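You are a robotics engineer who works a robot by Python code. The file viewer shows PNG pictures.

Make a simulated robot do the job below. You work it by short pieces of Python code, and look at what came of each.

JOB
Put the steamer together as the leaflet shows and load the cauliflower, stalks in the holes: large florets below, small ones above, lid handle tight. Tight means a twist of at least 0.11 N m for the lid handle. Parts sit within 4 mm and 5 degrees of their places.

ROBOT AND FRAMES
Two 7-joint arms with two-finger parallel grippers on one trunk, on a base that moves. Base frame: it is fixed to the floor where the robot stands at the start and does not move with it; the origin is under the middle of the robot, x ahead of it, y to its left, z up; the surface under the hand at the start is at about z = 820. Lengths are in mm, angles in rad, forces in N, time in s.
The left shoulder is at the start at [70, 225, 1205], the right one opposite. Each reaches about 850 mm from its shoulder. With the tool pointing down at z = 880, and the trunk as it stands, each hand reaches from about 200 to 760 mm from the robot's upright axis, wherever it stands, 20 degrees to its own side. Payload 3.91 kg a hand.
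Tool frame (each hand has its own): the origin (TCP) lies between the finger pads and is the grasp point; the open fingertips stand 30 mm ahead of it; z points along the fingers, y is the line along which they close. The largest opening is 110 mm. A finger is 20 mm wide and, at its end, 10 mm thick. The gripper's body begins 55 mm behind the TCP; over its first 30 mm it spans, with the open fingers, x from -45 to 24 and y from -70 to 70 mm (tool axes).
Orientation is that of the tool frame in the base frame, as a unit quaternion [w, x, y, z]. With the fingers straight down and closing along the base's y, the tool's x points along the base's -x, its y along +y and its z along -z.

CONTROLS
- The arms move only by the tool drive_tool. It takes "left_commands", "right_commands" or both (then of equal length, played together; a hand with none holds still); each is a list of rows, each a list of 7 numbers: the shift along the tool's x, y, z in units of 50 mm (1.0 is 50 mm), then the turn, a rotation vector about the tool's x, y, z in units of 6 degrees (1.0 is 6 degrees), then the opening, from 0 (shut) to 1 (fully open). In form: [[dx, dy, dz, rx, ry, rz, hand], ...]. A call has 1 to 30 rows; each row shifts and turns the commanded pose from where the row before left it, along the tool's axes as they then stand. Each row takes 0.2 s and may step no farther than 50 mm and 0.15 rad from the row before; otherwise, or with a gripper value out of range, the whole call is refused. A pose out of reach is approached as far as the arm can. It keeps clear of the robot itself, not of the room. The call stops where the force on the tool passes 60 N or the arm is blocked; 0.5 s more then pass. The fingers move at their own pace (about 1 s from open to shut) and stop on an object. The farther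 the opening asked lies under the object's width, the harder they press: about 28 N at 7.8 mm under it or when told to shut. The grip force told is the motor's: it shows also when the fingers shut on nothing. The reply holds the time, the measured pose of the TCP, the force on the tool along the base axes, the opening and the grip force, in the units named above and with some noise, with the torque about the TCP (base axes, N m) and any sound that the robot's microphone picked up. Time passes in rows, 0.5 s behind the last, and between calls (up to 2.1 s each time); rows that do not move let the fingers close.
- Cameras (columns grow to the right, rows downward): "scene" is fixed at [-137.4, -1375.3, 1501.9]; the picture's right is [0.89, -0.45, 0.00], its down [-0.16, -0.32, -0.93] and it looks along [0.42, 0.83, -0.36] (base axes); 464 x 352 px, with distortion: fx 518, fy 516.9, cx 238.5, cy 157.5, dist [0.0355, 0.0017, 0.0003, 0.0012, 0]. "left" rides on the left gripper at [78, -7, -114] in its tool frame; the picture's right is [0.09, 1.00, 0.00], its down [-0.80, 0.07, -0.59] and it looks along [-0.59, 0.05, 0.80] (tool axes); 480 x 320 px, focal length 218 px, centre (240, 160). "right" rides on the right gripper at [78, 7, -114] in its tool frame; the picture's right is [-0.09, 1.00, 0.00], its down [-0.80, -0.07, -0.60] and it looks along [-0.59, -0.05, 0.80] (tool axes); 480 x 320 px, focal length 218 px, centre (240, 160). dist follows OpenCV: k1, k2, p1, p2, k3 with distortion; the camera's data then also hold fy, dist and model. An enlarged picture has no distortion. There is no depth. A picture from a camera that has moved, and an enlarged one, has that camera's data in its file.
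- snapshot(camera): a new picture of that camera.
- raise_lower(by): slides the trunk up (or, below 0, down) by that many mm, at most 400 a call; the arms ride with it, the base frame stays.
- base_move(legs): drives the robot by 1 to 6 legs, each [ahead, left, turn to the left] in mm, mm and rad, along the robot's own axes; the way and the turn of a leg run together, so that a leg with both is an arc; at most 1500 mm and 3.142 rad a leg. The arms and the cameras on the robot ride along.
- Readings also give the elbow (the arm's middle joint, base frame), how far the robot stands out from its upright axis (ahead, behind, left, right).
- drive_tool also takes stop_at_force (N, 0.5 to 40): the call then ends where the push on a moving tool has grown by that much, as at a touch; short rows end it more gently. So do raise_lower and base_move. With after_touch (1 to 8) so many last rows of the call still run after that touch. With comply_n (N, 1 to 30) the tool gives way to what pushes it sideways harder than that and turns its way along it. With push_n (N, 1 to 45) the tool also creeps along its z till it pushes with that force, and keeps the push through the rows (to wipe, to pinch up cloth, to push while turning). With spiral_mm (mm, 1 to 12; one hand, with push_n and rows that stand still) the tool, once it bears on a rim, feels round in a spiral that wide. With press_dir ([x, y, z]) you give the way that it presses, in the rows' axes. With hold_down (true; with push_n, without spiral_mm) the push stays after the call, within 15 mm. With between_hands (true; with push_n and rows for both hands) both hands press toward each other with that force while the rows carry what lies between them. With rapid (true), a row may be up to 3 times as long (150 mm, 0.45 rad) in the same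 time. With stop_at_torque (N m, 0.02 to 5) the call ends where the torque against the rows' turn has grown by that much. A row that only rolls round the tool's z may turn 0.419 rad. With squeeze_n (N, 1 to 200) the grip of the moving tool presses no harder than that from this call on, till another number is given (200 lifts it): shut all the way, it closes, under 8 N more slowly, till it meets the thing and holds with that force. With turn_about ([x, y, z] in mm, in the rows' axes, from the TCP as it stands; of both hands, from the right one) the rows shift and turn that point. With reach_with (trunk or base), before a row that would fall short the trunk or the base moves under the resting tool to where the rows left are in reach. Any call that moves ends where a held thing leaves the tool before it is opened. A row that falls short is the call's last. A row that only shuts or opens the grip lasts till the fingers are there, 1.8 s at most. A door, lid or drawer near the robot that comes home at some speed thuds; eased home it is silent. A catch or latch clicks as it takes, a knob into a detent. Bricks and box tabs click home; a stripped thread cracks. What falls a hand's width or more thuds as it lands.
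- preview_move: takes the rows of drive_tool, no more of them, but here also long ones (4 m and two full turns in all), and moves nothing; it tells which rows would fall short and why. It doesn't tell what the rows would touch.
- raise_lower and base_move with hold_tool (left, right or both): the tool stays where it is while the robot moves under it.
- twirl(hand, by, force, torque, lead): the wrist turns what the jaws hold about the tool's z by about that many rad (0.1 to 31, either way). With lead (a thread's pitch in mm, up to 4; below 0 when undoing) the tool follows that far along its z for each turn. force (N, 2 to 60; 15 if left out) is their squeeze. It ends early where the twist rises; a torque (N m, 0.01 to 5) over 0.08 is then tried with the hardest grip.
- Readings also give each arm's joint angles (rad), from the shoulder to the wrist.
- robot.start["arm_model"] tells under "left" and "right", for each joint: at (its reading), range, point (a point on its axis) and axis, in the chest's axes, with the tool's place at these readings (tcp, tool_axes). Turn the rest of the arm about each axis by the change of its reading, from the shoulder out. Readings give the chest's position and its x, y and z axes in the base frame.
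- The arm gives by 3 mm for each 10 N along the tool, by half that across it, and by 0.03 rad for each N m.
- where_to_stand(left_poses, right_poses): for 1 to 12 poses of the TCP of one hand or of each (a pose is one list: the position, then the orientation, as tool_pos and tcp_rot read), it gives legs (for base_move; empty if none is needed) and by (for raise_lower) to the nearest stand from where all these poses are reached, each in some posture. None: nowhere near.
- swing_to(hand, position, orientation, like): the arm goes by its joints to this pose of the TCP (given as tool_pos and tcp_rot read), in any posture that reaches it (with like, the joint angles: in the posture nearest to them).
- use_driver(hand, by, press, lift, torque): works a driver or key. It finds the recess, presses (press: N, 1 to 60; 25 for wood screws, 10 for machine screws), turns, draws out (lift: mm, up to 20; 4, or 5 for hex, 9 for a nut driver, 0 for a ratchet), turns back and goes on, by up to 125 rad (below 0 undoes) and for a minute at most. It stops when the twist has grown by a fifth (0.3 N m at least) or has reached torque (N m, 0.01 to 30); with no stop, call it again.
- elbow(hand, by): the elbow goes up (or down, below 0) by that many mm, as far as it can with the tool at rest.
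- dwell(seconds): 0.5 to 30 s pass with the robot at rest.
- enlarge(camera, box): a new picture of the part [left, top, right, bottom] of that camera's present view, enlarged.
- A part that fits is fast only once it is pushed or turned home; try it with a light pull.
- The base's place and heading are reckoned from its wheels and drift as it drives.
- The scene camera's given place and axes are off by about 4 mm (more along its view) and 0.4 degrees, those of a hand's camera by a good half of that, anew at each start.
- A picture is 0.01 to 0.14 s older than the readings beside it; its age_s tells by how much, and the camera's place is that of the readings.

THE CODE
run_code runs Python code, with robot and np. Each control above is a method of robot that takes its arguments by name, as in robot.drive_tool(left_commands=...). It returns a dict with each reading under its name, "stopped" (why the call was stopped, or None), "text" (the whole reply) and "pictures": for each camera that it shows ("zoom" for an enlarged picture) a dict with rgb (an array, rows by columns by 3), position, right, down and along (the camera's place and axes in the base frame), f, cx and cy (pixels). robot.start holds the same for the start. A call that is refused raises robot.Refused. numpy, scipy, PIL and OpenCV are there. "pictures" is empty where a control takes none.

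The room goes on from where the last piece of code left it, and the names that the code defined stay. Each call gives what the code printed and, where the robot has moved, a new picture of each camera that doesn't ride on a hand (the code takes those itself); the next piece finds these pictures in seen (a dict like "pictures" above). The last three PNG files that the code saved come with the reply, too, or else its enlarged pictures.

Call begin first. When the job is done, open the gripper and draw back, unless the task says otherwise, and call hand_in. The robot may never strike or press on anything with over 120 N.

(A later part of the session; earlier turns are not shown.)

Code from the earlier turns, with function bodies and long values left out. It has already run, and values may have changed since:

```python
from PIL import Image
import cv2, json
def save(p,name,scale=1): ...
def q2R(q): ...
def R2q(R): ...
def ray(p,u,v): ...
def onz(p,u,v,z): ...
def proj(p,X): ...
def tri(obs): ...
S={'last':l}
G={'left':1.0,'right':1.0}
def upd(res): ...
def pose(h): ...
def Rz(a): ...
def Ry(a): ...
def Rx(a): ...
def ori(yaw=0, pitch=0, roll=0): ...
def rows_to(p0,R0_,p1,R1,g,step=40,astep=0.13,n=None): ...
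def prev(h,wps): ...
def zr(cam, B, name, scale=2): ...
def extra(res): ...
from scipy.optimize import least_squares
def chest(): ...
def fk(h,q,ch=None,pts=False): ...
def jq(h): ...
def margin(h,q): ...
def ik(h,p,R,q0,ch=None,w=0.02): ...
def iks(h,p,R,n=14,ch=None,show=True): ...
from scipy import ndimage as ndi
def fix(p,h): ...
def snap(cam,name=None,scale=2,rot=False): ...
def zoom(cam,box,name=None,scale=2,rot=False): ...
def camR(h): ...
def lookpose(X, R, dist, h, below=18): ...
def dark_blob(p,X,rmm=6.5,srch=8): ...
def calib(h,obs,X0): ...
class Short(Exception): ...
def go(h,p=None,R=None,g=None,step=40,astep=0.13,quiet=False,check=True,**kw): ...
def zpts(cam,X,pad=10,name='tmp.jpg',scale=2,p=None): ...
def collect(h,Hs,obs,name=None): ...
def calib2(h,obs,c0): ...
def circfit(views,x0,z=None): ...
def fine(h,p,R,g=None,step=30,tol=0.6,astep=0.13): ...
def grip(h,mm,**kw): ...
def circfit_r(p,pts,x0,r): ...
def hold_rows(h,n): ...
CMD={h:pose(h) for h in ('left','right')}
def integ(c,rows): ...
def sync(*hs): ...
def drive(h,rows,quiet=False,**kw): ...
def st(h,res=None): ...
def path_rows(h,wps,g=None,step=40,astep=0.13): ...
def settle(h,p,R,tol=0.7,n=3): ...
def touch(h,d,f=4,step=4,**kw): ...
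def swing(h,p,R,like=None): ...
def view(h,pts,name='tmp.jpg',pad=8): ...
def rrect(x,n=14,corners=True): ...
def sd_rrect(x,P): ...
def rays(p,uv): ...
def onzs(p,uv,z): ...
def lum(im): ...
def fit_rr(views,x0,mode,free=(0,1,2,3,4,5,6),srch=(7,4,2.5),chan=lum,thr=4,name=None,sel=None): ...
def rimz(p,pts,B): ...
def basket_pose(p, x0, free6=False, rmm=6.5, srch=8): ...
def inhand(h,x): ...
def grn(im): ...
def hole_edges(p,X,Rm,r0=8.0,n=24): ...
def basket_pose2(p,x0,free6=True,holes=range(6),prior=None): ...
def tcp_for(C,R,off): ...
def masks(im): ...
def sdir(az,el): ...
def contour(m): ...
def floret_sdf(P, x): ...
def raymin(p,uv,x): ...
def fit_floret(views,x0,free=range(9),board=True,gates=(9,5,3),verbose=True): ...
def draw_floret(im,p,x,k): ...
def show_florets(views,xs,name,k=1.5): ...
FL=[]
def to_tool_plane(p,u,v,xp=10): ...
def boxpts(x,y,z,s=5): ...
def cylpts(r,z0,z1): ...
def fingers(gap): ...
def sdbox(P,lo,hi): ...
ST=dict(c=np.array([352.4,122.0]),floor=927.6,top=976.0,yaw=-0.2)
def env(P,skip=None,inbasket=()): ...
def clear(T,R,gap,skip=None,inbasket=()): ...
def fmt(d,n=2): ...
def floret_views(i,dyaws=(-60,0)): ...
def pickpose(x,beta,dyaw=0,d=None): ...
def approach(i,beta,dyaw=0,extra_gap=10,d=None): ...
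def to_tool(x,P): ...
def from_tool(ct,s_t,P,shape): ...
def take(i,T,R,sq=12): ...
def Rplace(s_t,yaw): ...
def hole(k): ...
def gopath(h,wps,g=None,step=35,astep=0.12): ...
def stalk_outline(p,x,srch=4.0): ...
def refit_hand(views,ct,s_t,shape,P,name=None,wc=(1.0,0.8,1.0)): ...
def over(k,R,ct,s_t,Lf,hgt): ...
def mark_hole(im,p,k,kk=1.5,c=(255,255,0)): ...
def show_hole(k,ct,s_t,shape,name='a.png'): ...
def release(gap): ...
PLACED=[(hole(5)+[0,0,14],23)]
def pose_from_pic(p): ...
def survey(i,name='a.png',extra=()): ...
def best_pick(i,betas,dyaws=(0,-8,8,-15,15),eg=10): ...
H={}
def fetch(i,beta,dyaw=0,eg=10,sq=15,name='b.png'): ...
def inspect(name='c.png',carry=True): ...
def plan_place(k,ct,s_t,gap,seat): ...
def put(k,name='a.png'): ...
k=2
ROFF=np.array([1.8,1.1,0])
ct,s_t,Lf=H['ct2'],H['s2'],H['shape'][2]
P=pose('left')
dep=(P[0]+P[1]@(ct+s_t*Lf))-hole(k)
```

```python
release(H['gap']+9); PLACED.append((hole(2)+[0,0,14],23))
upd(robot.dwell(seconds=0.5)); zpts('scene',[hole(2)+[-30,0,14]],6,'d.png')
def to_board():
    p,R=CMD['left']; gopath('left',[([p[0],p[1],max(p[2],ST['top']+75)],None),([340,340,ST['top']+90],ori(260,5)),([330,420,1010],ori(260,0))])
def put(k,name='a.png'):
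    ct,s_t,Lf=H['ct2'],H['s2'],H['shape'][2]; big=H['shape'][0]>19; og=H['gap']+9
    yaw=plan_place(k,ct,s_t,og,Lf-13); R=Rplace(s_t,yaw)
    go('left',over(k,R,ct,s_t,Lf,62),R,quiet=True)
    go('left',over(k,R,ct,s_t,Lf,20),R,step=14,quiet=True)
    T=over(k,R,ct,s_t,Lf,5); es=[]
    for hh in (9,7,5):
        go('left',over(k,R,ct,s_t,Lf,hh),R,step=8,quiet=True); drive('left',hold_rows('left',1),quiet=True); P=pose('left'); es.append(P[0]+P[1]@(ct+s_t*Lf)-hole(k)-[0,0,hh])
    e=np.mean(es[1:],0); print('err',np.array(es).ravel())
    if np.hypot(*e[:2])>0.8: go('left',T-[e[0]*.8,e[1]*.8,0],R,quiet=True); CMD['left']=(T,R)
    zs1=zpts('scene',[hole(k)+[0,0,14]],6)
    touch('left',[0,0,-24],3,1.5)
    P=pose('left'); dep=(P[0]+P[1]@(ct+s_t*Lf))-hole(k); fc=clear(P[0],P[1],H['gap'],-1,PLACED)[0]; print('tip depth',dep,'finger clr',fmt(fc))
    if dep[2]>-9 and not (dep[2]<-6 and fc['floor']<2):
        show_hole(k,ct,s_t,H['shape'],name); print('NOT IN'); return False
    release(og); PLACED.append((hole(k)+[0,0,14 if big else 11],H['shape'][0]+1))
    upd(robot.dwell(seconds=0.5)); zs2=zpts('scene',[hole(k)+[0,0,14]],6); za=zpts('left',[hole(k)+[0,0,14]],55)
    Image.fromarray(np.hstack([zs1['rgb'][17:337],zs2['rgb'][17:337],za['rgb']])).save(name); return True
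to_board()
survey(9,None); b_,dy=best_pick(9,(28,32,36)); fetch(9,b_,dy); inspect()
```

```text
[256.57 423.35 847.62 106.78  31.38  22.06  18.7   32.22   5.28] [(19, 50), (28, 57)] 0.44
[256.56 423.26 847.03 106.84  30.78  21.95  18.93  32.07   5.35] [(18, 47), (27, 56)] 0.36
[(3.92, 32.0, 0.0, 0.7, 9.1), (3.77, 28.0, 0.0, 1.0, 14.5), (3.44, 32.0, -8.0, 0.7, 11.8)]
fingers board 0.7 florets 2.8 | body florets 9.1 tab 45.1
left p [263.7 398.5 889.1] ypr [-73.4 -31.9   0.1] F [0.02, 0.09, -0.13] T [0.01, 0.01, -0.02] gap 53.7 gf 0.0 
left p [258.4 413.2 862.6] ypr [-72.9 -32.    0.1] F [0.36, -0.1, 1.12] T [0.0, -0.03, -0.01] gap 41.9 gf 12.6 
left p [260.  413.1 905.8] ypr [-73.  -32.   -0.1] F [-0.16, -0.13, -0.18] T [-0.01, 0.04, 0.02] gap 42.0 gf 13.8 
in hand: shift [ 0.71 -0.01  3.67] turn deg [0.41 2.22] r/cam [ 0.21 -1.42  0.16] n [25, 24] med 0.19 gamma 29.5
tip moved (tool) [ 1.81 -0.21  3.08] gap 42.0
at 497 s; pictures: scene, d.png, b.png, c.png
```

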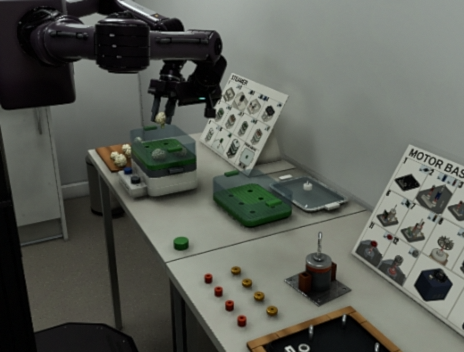

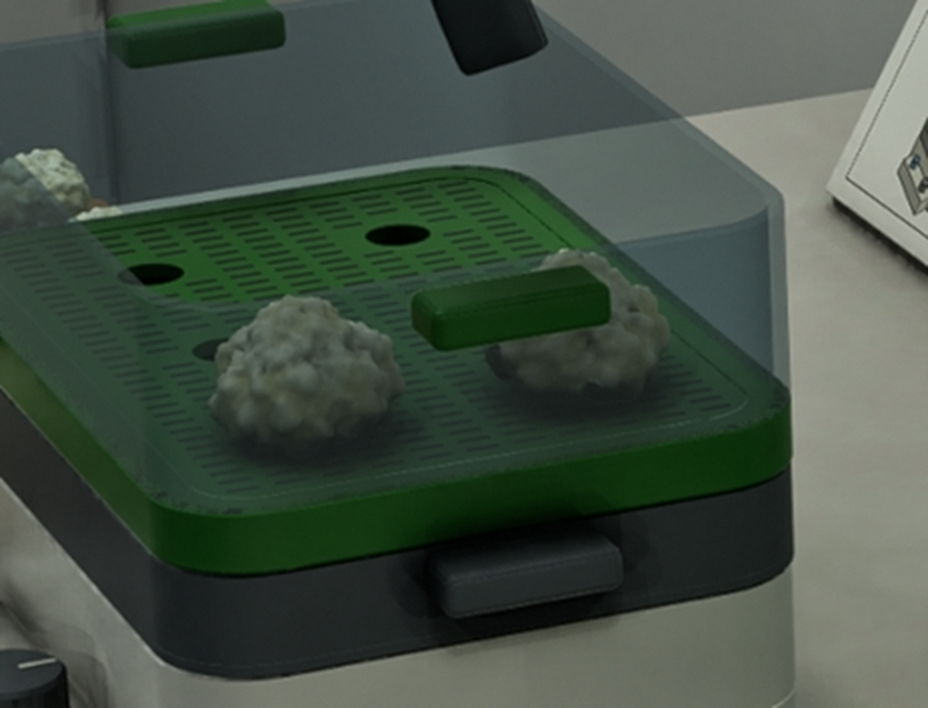

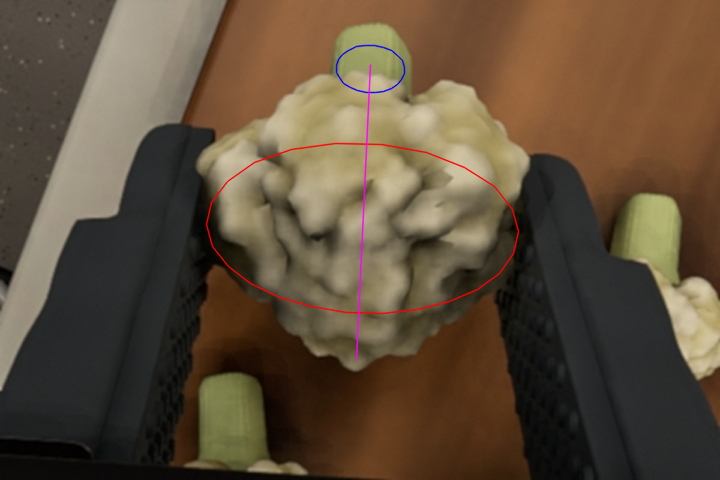

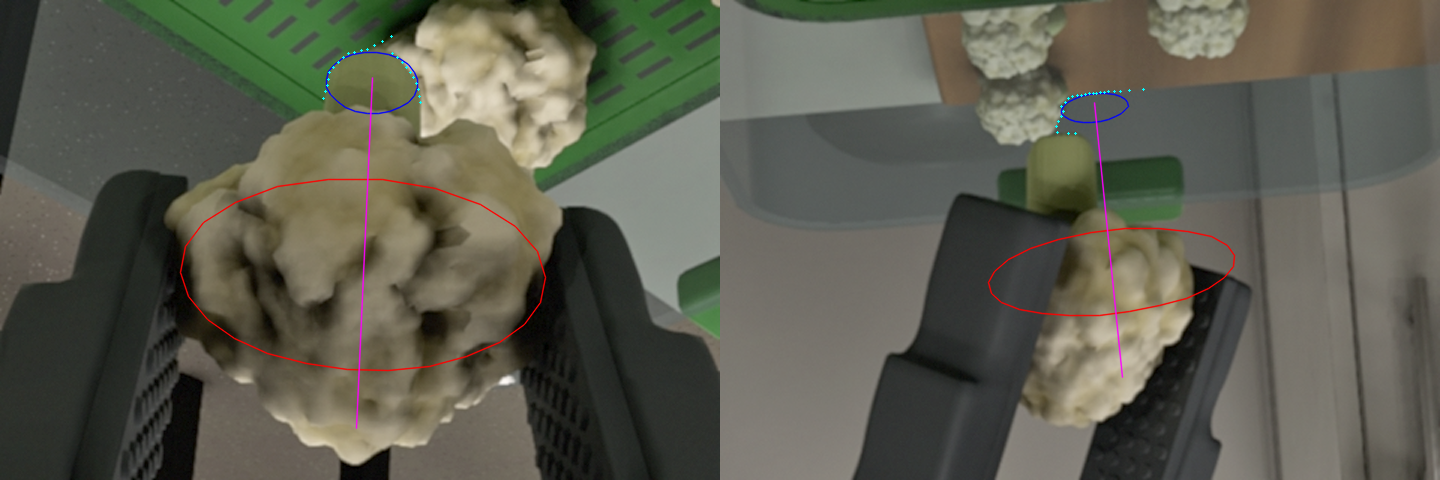

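```python
print(H['ct'],H['s'])
H['ct']=H['ct']+[4.5,0,-4.5]; s0=sdir(0,33); H['s']=np.array([np.sin(np.radians(25)),0,np.cos(np.radians(25))])
inspect(carry=False)
```

```text
[ 0.37  0.   18.58] [0.46 0.   0.89]
in hand: shift [ 0.09 -0.01 -0.02] turn deg [0.9  2.76] r/cam [-0.06  0.68  0.12] n [23, 31] med 0.12 gamma 27.8
tip moved (tool) [ 1.48 -0.46 -0.71] gap 42.0
at 498 s; pictures: scene, c.png
```

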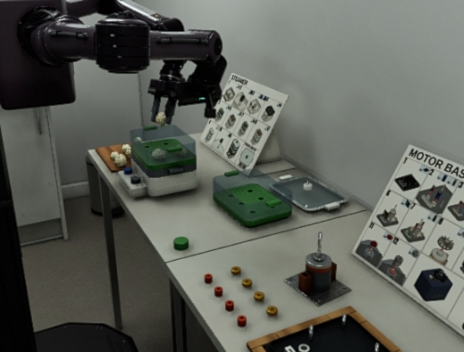

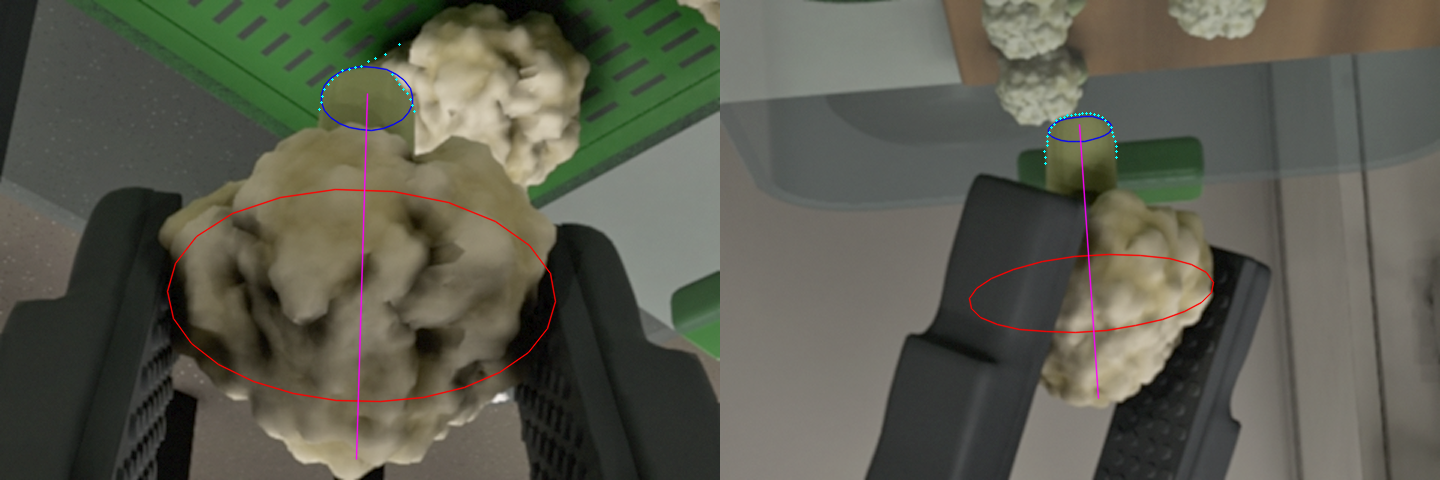

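```python
put(4)
```

```text
(np.float64(2.4517018943533144), 230, 'floor 2.1 wall 2.6 placed 4.4', 'wall 22.8 tab 35.4')
err [ 0.71 -0.85  0.19  0.87 -1.13  0.78  1.47 -0.63  1.28]
  >> ["stopped in row 15 (left hand): the force on the tool changed by as much as was asked; the commanded pose now lies on the row's line, as far along as the tool got"]
left p [321.2 122.9 962.8] ypr [-129.6   28.     0.8] F [0.2, 1.8, 1.1] T [0.05, 0.06, -0.03] gap 42.0 gf 13.8 STOP
tip depth [  1.05  -0.66 -14.02] finger clr floor 1.2 placed 5.4
at 511 s; pictures: scene, a.png
```

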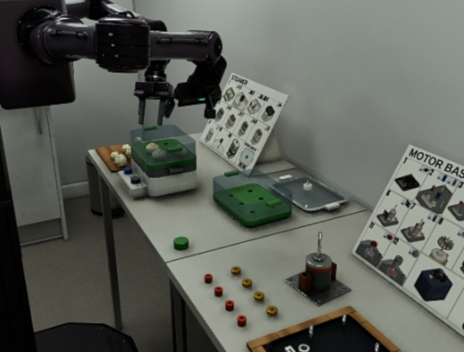

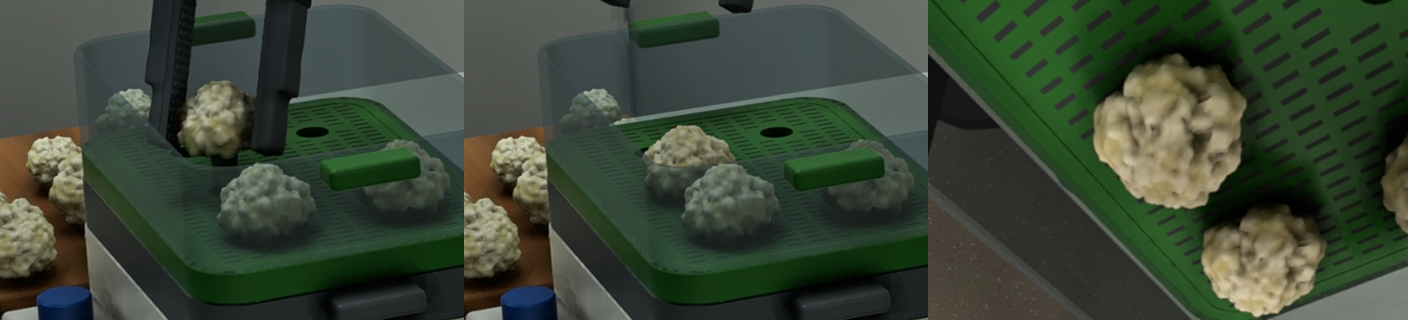

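```python
def floret_views(i,dyaws=(-70,0),dist0=235):
    x=FL[i]; vs=[]
    for dy in dyaws:
        base=(x[3]+180)%360; R=ori(np.clip(base+dy,130,340),0); dist=dist0
        while True:
            T=lookpose(x[:3],R,dist,'left',below=19); f,b=clear(T,R,G['left']*110,-1)
            if min(f.values())>18 and min(b.values())>22: break
            dist+=15
        p,_=CMD['left']
        go('left',T,R,quiet=True); vs.append(view('left',[x[:3]+sdir(x[3],x[4])*6],pad=36*235/dist))
    return vs
def fit_floret(views,x0,free=range(9),gates=(9,5,3),verbose=True):
    x=np.array(x0,float); free=list(free); data=[]; big=x[5]>19
    prior=x.copy(); prior[2]=853 if big else 847.3; prior[4]=33 if big else 28; prior[5:]=[21.9,18,31.8,5.3] if big else [16.2,14,27.6,5.0]
    pw=np.array([.02,.02,5,.01,2,3,3,3,3])
    for p in views:
        a,b,gr,gb=masks(p['rgb']); Hh,W=a.shape; cs=contour(a)
        cs_all,_=cv2.findContours((ndi.binary_opening(b,iterations=1)|a).astype(np.uint8),cv2.RETR_LIST,cv2.CHAIN_APPROX_NONE); co=np.concatenate([c[:,0,:] for c in cs_all])+0.5
        ok=lambda c: c[(c[:,0]>2)&(c[:,1]>2)&(c[:,0]<W-2)&(c[:,1]<Hh-2)]
        da=ndi.distance_transform_edt(~a); co=ok(co); cs=ok(cs); sc=p['f']/((x[:3]-p['position'])@p['along'])
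        co=co[np.linalg.norm(co-proj(p,x[:3]),axis=1)<(x[5]+14)*sc]; cs=cs[np.linalg.norm(cs-proj(p,x[:3]+sdir(x[3],x[4])*(x[7]-6)),axis=1)<24*sc]
        co=co[da[co[:,1].astype(int),co[:,0].astype(int)]>3]
        data.append((p,cs[::max(1,len(cs)//60)],co[::max(1,len(co)//90)],sc))
    for gate in gates:
        sel=[]
        for p,cs,co,sc in data:
            if len(cs): h,s=raymin(p,cs,x); cs=cs[(np.abs(s)<gate)&(h>3.0)]
            if len(co): h,s=raymin(p,co,x); co=co[(np.abs(h)<gate+1)&(s>1)]
            sel.append((p,cs,co,sc))
        def f(y):
            xx=x.copy(); xx[free]=y; r=[]
            for p,cs,co,sc in sel:
                if len(cs): r.append((raymin(p,cs,xx)[1]+0.5/sc)*1.5)
                if len(co): r.append((raymin(p,co,xx)[0]+0.5/sc)*0.6)
            r=np.concatenate(r); r=np.sign(r)*np.sqrt(2*0.64*(np.sqrt(1+(r/0.8)**2)-1))
            return np.concatenate([r,(xx-prior)*pw])
        s_=least_squares(f,x[free],max_nfev=20); x[free]=s_.x
    if verbose: print(x,[(len(a[1]),len(a[2])) for a in sel],np.median(np.abs(s_.fun)).round(2))
    return x
def survey(i,name='a.png',dyaws=(-70,0)):
    vs=floret_views(i,dyaws); x=fit_floret(vs,FL[i],verbose=False); x=fit_floret(vs,x,gates=(3,)); FL[i]=x
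    if name: show_florets(vs,[x],name)
    return x
to_board()
survey(6,'a.png'); survey(2,'b.png'); survey(11,'c.png')
for i in (6,2,11):
    print(i); best_pick(i,(0,10,20,25,30),(0,-10,10,-20,20,-30,30),eg=7)
```

```text
[316.77 364.68 853.11 108.4   32.64  21.7   18.06  31.76   5.03] [(37, 80), (40, 71)] 0.5
[375.42 363.79 852.64  99.22  33.74  21.74  17.94  32.06   5.39] [(45, 71), (45, 61)] 0.52
[259.18 304.41 852.73 126.98  33.35  22.07  18.03  32.19   4.76] [(41, 59), (43, 69)] 0.54
6
[(3.8, 20.0, 20.0, 4.0, 18.5), (3.52, 25.0, 30.0, 7.2, 7.8), (3.46, 25.0, 20.0, 2.2, 10.4)]
2
[(3.2, 20.0, 30.0, 3.8, 16.2), (2.22, 25.0, -10.0, 0.3, 11.9), (2.2, 10.0, 30.0, 5.0, 35.2)]
11
[(4.0, 10.0, 0.0, 8.5, 9.8), (3.4, 10.0, -10.0, 8.1, 12.9), (3.0, 0.0, 0.0, 10.1, 32.1)]
at 531 s; pictures: scene, a.png, b.png, c.png
```

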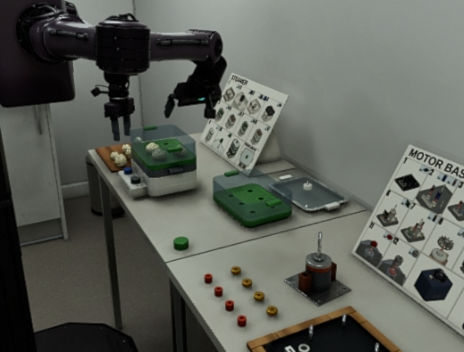

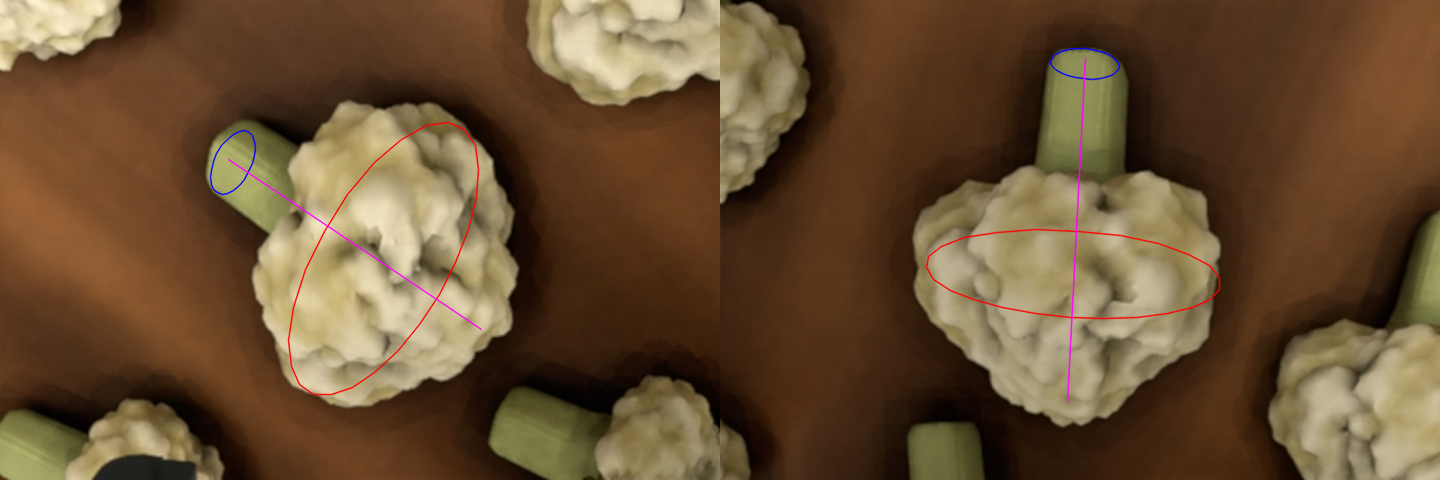

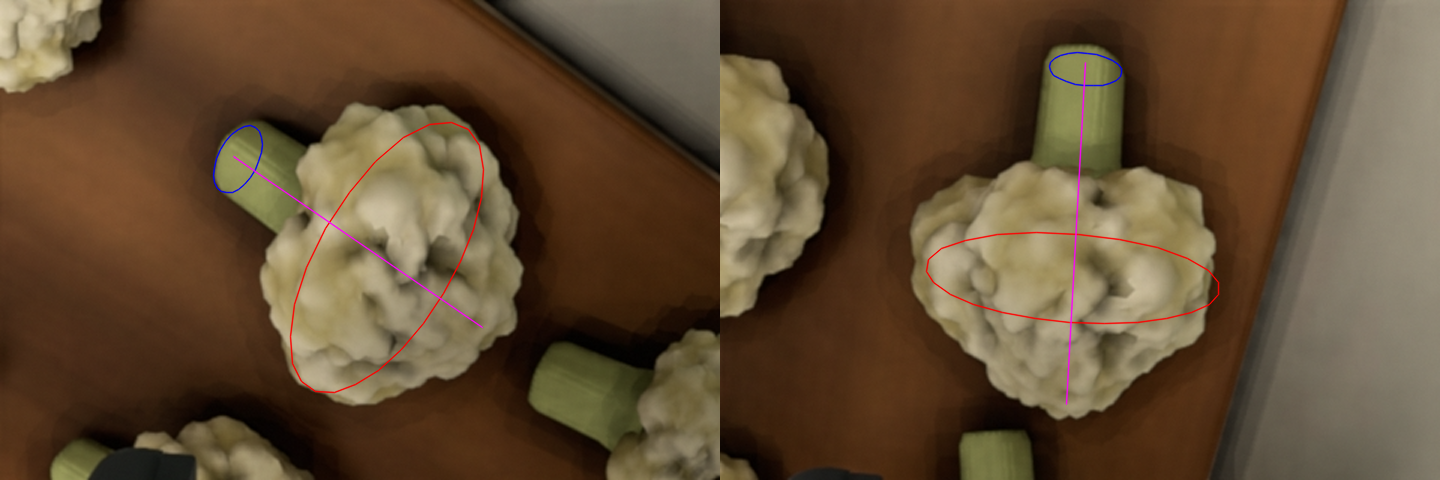

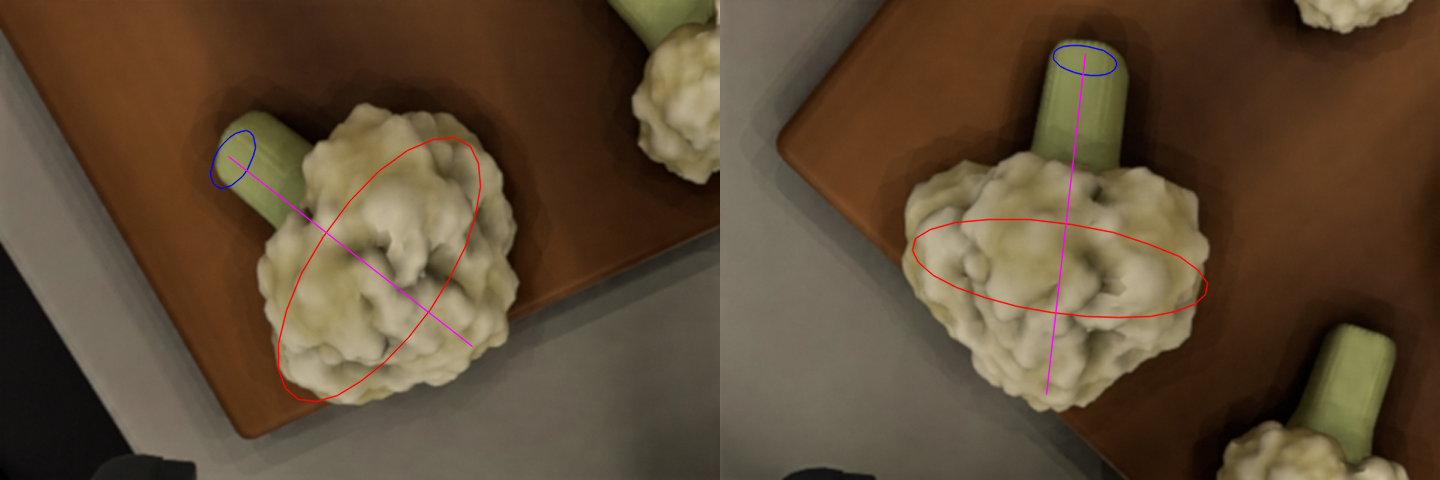

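```python
def relocate(i,beta,dyaw,spot=(262,480),az=100,eg=8):
    x=FL[i].copy(); T,R=approach(i,beta,dyaw,eg)
    go('left',T,R,step=8,quiet=True); grip('left',0,squeeze_n=14); gap=S['last']['left_finger_gap']; assert gap>1.4*x[5]
    Q=Rz(az-x[3]); C2=np.array([spot[0],spot[1],x[2]]); T2=C2-Q@(x[:3]-T); R2=Q@R
    f,b=clear(T2,R2,gap+10,i); print('at spot',fmt(f),'|',fmt(b))
    go('left',T+[0,0,58],R,step=12,quiet=True)
    za=zpts('left',[x[:3]+[0,0,58]],50,'d.png',1)
    gopath('left',[(T2+[0,0,58],R2)],step=25); go('left',T2+[0,0,6],R2,step=12,quiet=True)
    touch('left',[0,0,-9],2.5,1.5)
    print('set down at dz',pose('left')[0][2]-T2[2])
    grip('left',gap+12,quiet=True); drive('left',hold_rows('left',2),quiet=True)
    p,R=CMD['left']; go('left',p-R[:,2]*25+[0,0,20],R,step=10,quiet=True); go('left',p+[0,0,80],R,quiet=True)
    FL[i][:3]=C2; FL[i][3]=az
relocate(6,12,20)
survey(6,'a.png')
```

```text
fingers florets 7.0 board 8.6 | body florets 34.8 tab 37.8
left p [323.2 356.9 901.7] ypr [-51.7 -12.3   0.3] F [-0.05, -0.1, -0.28] T [0.0, -0.02, -0.02] gap 50.8 gf 0.0 
left p [319.6 362.3 869.9] ypr [-51.8 -11.9   0.3] F [0.22, 0.01, 0.61] T [0.02, 0.0, -0.01] gap 44.5 gf 13.6 
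at spot board 8.6 table 19.6 | florets 51.9 board 79.1
  >> ["stopped in row 6 (left hand): the force on the tool changed by as much as was asked; the commanded pose now lies on the row's line, as far along as the tool got"]
left p [262.3 478.8 870.9] ypr [-60.  -12.2   0.1] F [1.4, -0.2, -0.1] T [-0.01, 0.03, -0.01] gap 43.7 gf 13.0 STOP
set down at dz -0.1587143226719263
[263.45 482.67 852.91  99.11  33.08  21.72  17.96  31.82   5.37] [(46, 73), (43, 98)] 0.33
at 556 s; pictures: scene, d.png, a.png
```

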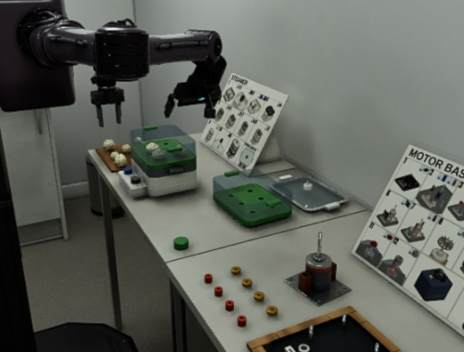

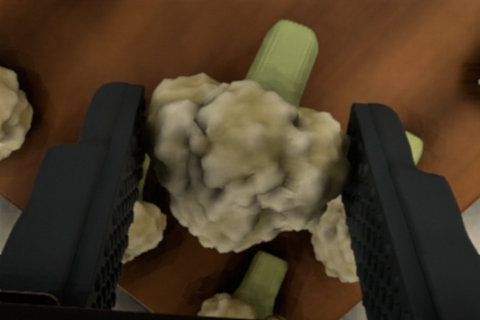

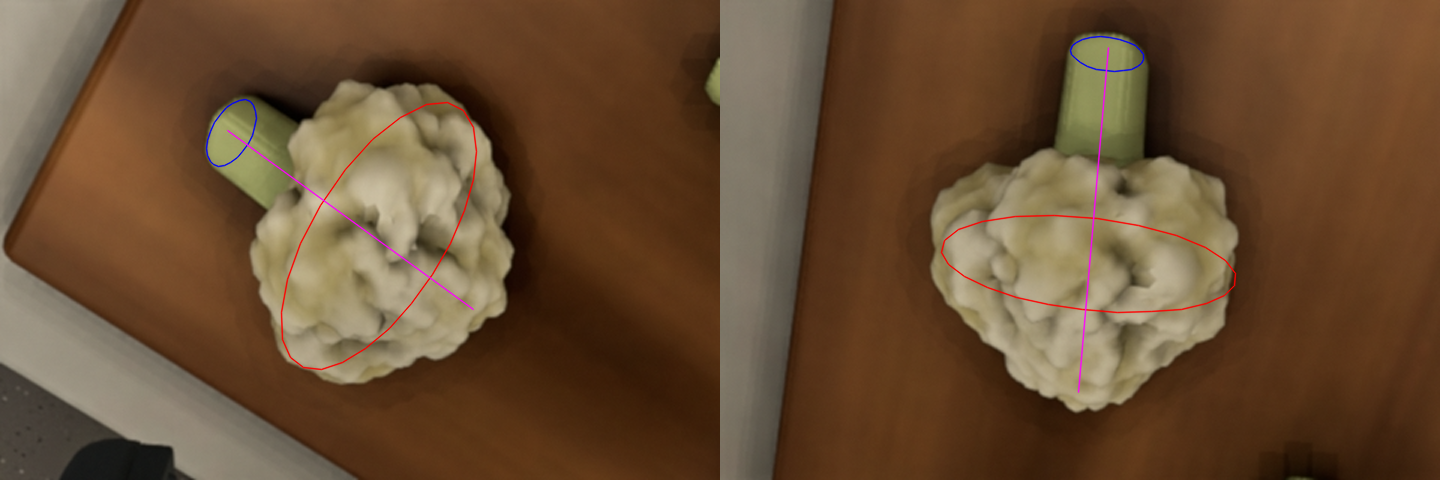

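```python
def ok_hand():
    d=H['ct2']+H['s2']*H['shape'][2]-H['ct']-H['s']*H['shape'][2]; return np.linalg.norm(d)<2.6
def do(i,k,betas=(30,36),pre=None):
    b_,dy=best_pick(i,betas,(0,)); fetch(i,b_,dy); inspect()
    if ok_hand(): return put(k)
    print('check the fit'); return False
do(6,1)
```

```text
[(6.6, 36.0, 0.0, 6.3, 23.4), (6.0, 30.0, 0.0, 6.6, 30.1)]
fingers board 6.3 table 17.3 | body florets 23.4 board 52.3
left p [268.4 452.9 894.2] ypr [-80.6 -36.2  -0. ] F [-0.01, 0.0, 0.24] T [-0.03, 0.0, 0.01] gap 54.2 gf 0.1 
left p [264.2 472.2 867.8] ypr [-80.6 -36.   -0. ] F [-0.08, 0.13, -0.11] T [0.03, 0.0, 0.0] gap 42.0 gf 12.9 
left p [263.  471.8 912. ] ypr [-80.6 -35.9   0.1] F [0.1, 0.04, 0.19] T [0.01, -0.03, 0.01] gap 42.0 gf 13.2 
in hand: shift [-0.01 -0.06 -0.23] turn deg [1.65 2.17] r/cam [ 0.03  1.31 -0.03] n [20, 31] med 0.16 gamma 23.1
tip moved (tool) [ 1.11 -0.91 -0.69] gap 42.0
(np.float64(6.298714529562306), 310, 'floor 2.9 wall 7.0 placed 8.7', 'placed 29.5 wall 30.7')
err [ 1.89 -0.95  1.41  1.59 -1.25  1.51  1.89 -2.25  1.91]
  >> ["stopped in row 16 (left hand): the force on the tool changed by as much as was asked; the commanded pose now lies on the row's line, as far along as the tool got"]
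left p [380.8 127.2 962.3] ypr [-49.4  23.2   1.4] F [0.0, 0.4, 0.1] T [-0.01, 0.02, -0.01] gap 42.0 gf 13.0 STOP
tip depth [  1.19   0.45 -15.89] finger clr floor 0.0 wall 9.4
at 589 s; pictures: scene, b.png, c.png, a.png
```

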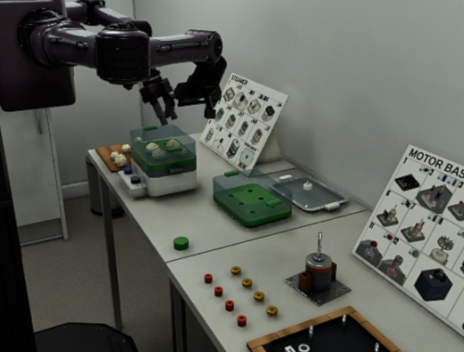

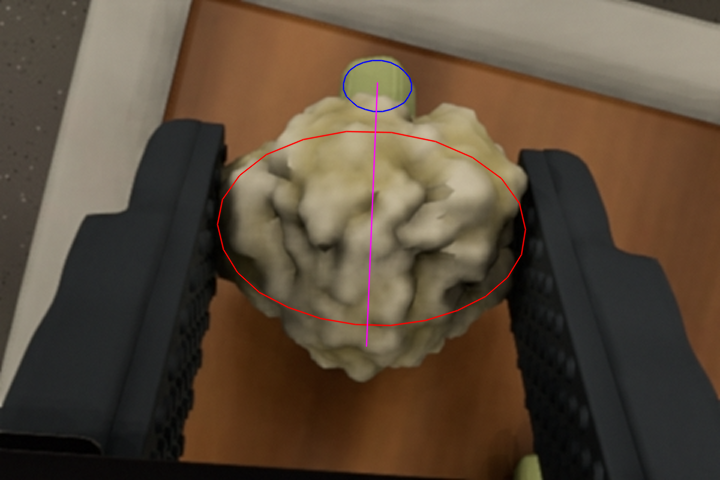

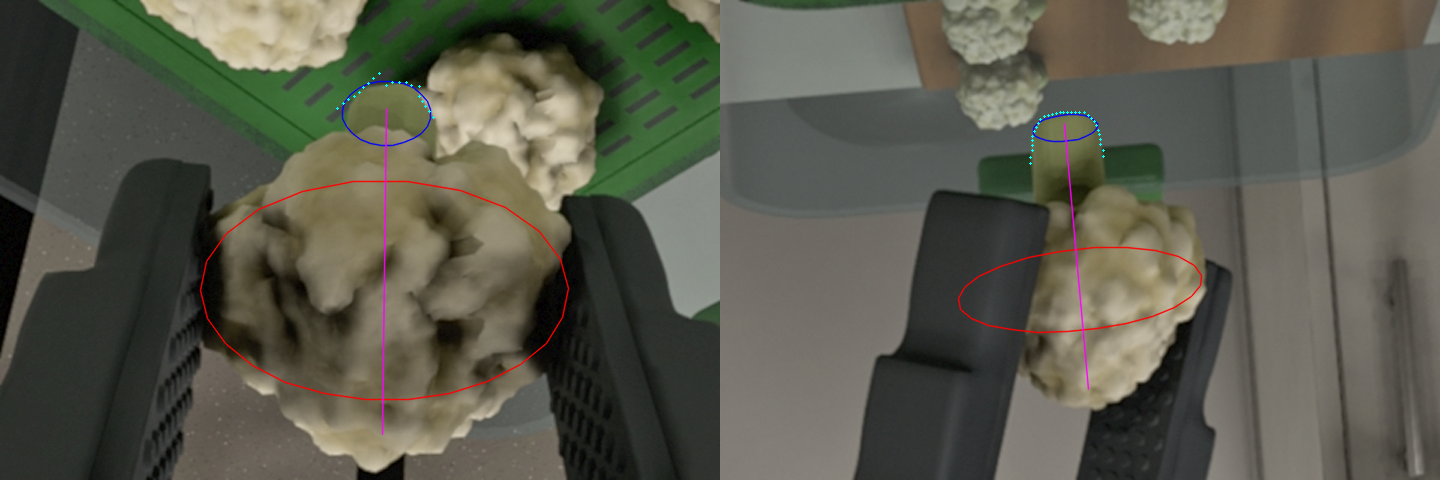

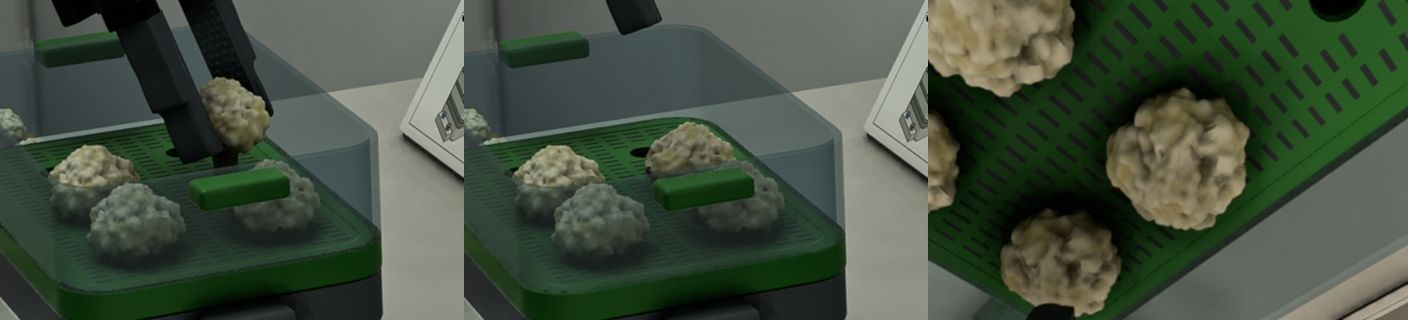

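```python
def plan_place(k,ct,s_t,gap,seat):
    best=[]
    for yaw in range(130,331,10):
        R=Rplace(s_t,yaw); T=hole(k)+[0,0,seat]-R@ct; f,b=clear(T,R,gap,-1,PLACED)
        c=min(f['wall'],f['placed'],min(b.values())-3)
        for dz in (12,25,40):
            f2_,b2_=clear(T+[0,0,dz],R,gap,-1,PLACED); c=min(c,f2_['wall'],f2_['placed'])
        if k in (2,5) and yaw<200: c-=20
        best.append((min(c,7)-abs(yaw-240)*0.012,yaw,fmt(f,3),fmt(b),T,R))
    best.sort(key=lambda a:-a[0])
    for a in best:
        q,e=ik('left',a[4],a[5],jq('left'))
        if e<0.1 and margin('left',q).min()>0.15: print(a[:4]); return a[1]
to_board()
survey(2,None); b_,dy=best_pick(2,(0,10),(0,-10,10),eg=8)
relocate(2,b_,dy); survey(2,'a.png')
```

```text
[375.15 364.61 853.16  98.81  32.64  21.66  17.93  31.56   5.35] [(47, 99), (41, 62)] 0.4
[(4.0, 10.0, 0.0, 9.0, 42.0), (3.4, 10.0, 10.0, 9.0, 38.2), (3.4, 10.0, -10.0, 9.0, 47.3)]
fingers board 9.0 table 20.0 | body tab 46.0 florets 47.4
left p [375.5 358.1 903.4] ypr [-81.1 -10.3   0.2] F [0.1, 0.29, -0.08] T [0.0, 0.0, -0.02] gap 50.6 gf 0.0 
left p [374.6 364.8 870.6] ypr [-80.9 -10.3   0.1] F [0.03, -0.14, 0.45] T [0.03, -0.02, 0.0] gap 41.9 gf 12.7 
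at spot board 9.0 table 20.0 | florets 52.8 board 80.4
  >> ["stopped in row 6 (left hand): the force on the tool changed by as much as was asked; the commanded pose now lies on the row's line, as far along as the tool got"]
left p [261.1 480.7 870.4] ypr [-79.7 -10.2   0. ] F [-0.3, 1.1, -0.1] T [-0.02, 0.01, 0.03] gap 41.9 gf 12.2 STOP
set down at dz -0.8401491802159171
[263.48 479.65 852.49 101.3   33.67  21.93  18.04  32.     5.71] [(42, 72), (47, 97)] 0.76
at 622 s; pictures: scene, d.png, a.png
```

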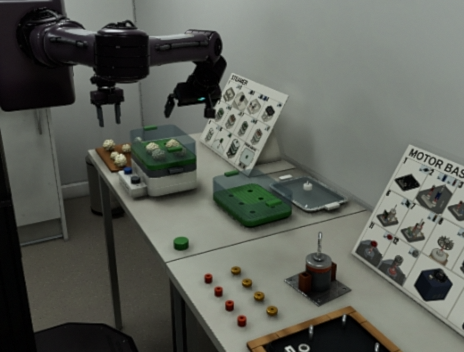

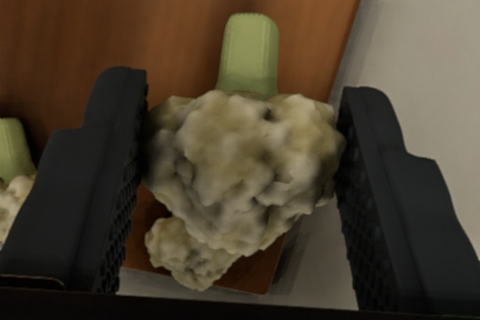

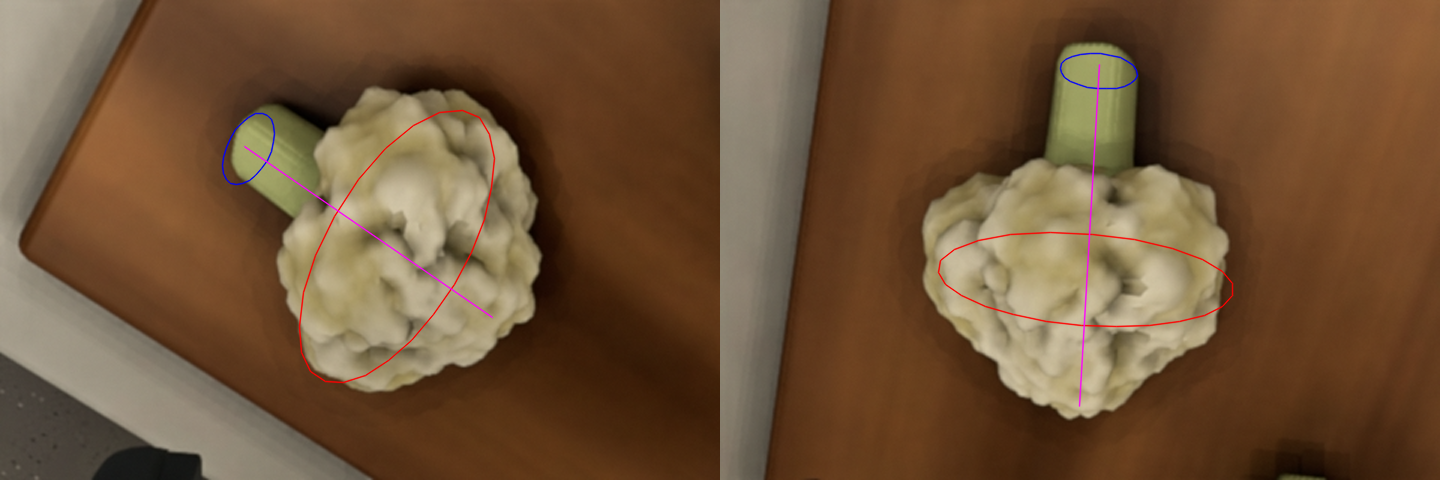

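```python
do(2,0)
```

```text
[(6.6, 36.0, 0.0, 5.9, 23.5), (6.0, 30.0, 0.0, 6.2, 29.9)]
fingers board 5.9 table 16.9 | body florets 23.5 board 51.8
left p [269.4 452.  892.5] ypr [-78.8 -36.1   0.1] F [0.02, 0.32, -0.09] T [-0.02, -0.01, 0.02] gap 54.0 gf 0.1 
left p [266.3 468.2 868.6] ypr [-78.8 -36.    0.1] F [0.22, -0.25, 0.64] T [0.07, -0.01, -0.03] gap 42.0 gf 13.9 
left p [267.  468.6 914.6] ypr [-78.9 -35.9   0.3] F [-0.04, -0.09, -0.06] T [0.0, 0.01, 0.0] gap 41.8 gf 13.0 
in hand: shift [0.36 0.07 0.31] turn deg [1.4  3.83] r/cam [-0.05  0.72  0.57] n [21, 31] med 0.1 gamma 24.2
tip moved (tool) [ 2.34 -0.65 -0.51] gap 41.8
(np.float64(4.484246592134022), 290, 'wall 5.1 floor 5.3 placed 22.0', 'wall 22.8 tab 23.1')
err [ 1.75 -2.82  1.36  1.85 -1.12  1.66  1.45 -0.92  1.36]
  >> ["stopped in row 16 (left hand): the force on the tool changed by as much as was asked; the commanded pose now lies on the row's line, as far along as the tool got"]
left p [382.7 189.3 964.3] ypr [-69.7  24.4   1.2] F [-0.1, 0.0, -0.4] T [0.01, -0.04, -0.05] gap 41.8 gf 13.3 STOP
tip depth [  0.75  -1.52 -16.34] finger clr floor 2.2 wall 8.5
at 652 s; pictures: scene, b.png, c.png, a.png
```

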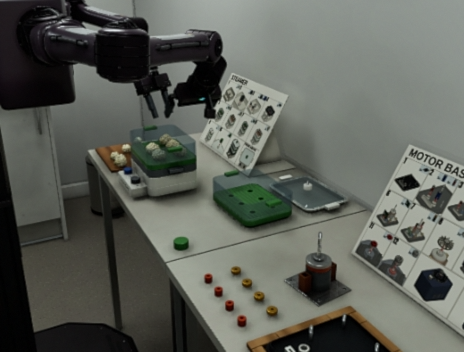

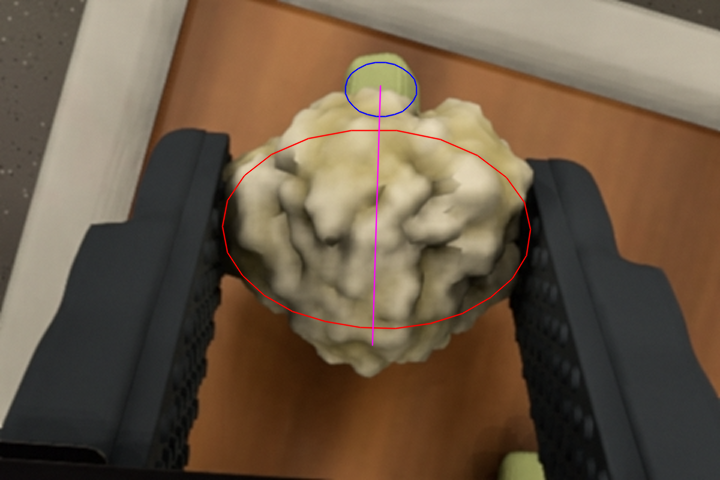

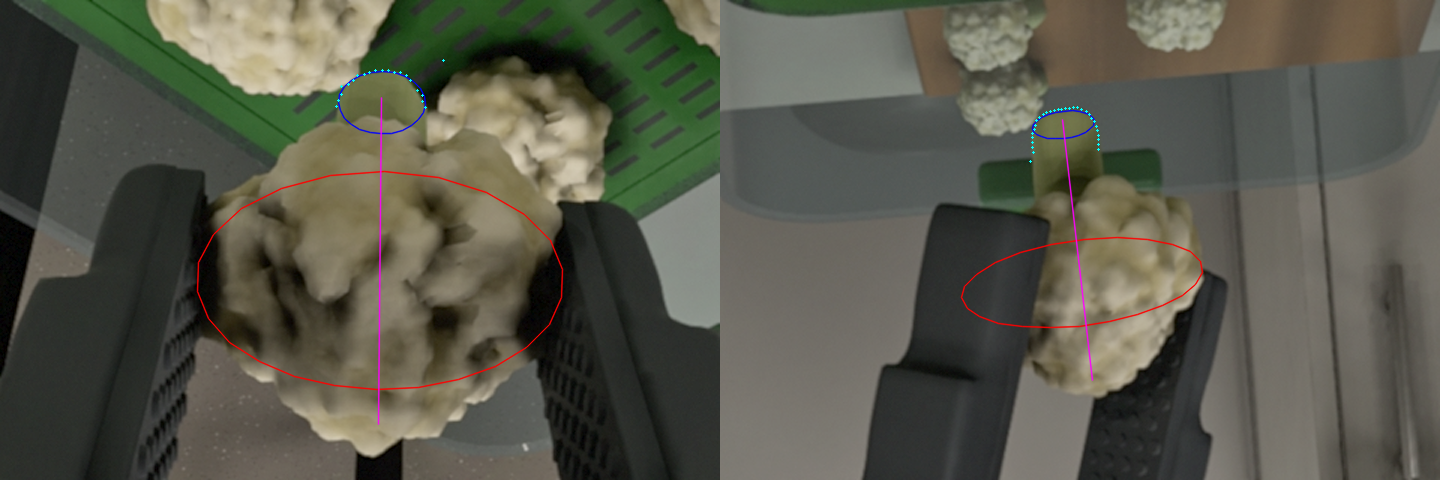

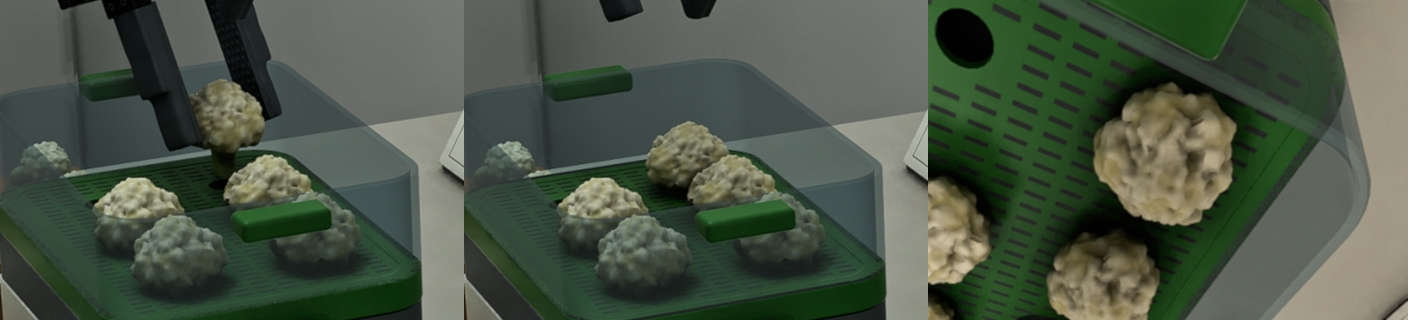

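```python
to_board()
survey(11,None); best_pick(11,(0,),(0,),eg=10)
relocate(11,0,0,eg=10); survey(11,'a.png')
```

```text
[258.93 304.23 852.84 126.74  32.97  21.98  18.02  31.99   4.75] [(43, 58), (43, 71)] 0.54
[(3.0, 0.0, 0.0, 10.2, 32.2)]
fingers board 10.2 florets 11.4 | body wall 32.2 floor 32.2
left p [257.8 307.8 901.9] ypr [-53.2  -0.2  -0.4] F [0.16, 0.03, 0.41] T [-0.02, 0.03, 0.01] gap 53.8 gf 0.0 
left p [257.8 307.7 872.2] ypr [-53.1  -0.1  -0.4] F [-0.24, -0.07, -0.08] T [-0.02, -0.02, 0.0] gap 41.9 gf 13.8 
at spot board 10.2 table 21.2 | florets 63.2 board 85.2
  >> ["stopped in row 5 (left hand): the force on the tool changed by as much as was asked; the commanded pose now lies on the row's line, as far along as the tool got"]
left p [262.2 483.5 870.4] ypr [-80.2   0.1  -0.1] F [0.7, 0.5, 1.3] T [0.0, 0.0, 0.01] gap 41.9 gf 13.5 STOP
set down at dz -0.8103981384075496
[263.3  480.87 852.68  98.67  33.52  21.79  17.94  31.89   5.36] [(44, 71), (45, 97)] 0.5
at 684 s; pictures: scene, d.png, a.png
```

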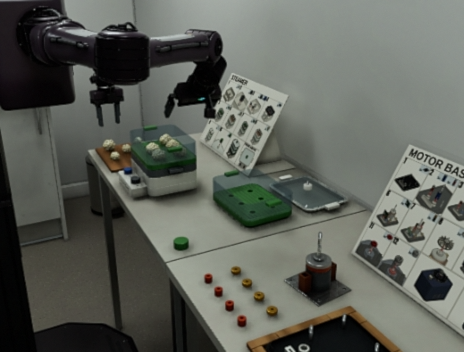

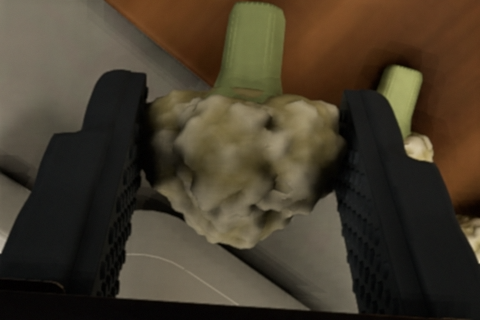

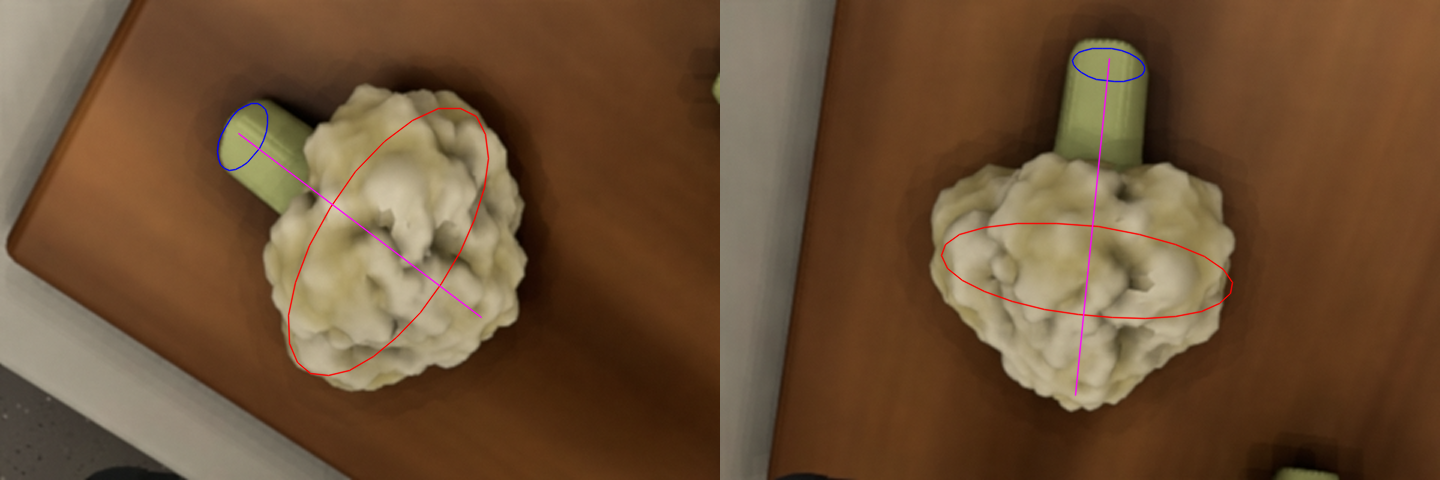

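```python
r_=do(11,3)
```

```text
[(6.6, 36.0, 0.0, 6.1, 24.1), (6.0, 30.0, 0.0, 6.4, 30.4)]
fingers board 6.1 table 17.1 | body florets 24.1 board 52.0
left p [268.  451.4 893. ] ypr [-81.6 -36.    0.2] F [0.01, 0.05, 0.31] T [0.01, 0.02, -0.01] gap 53.9 gf 0.0 
left p [265.6 470.2 867.7] ypr [-81.7 -36.   -0. ] F [-0.06, 0.31, -0.1] T [0.07, -0.01, -0.02] gap 41.9 gf 13.2 
left p [265.  470.8 911.6] ypr [-81.6 -35.9  -0.1] F [-0.15, -0.03, 0.02] T [0.0, -0.03, -0.02] gap 41.9 gf 13.5 
in hand: shift [ 0.95 -0.12  2.58] turn deg [1.24 3.73] r/cam [ 0.06 -1.01  0.23] n [20, 31] med 0.14 gamma 24.2
tip moved (tool) [ 2.87 -0.76  1.78] gap 41.9
check the fit
at 699 s; pictures: scene, b.png, c.png
```

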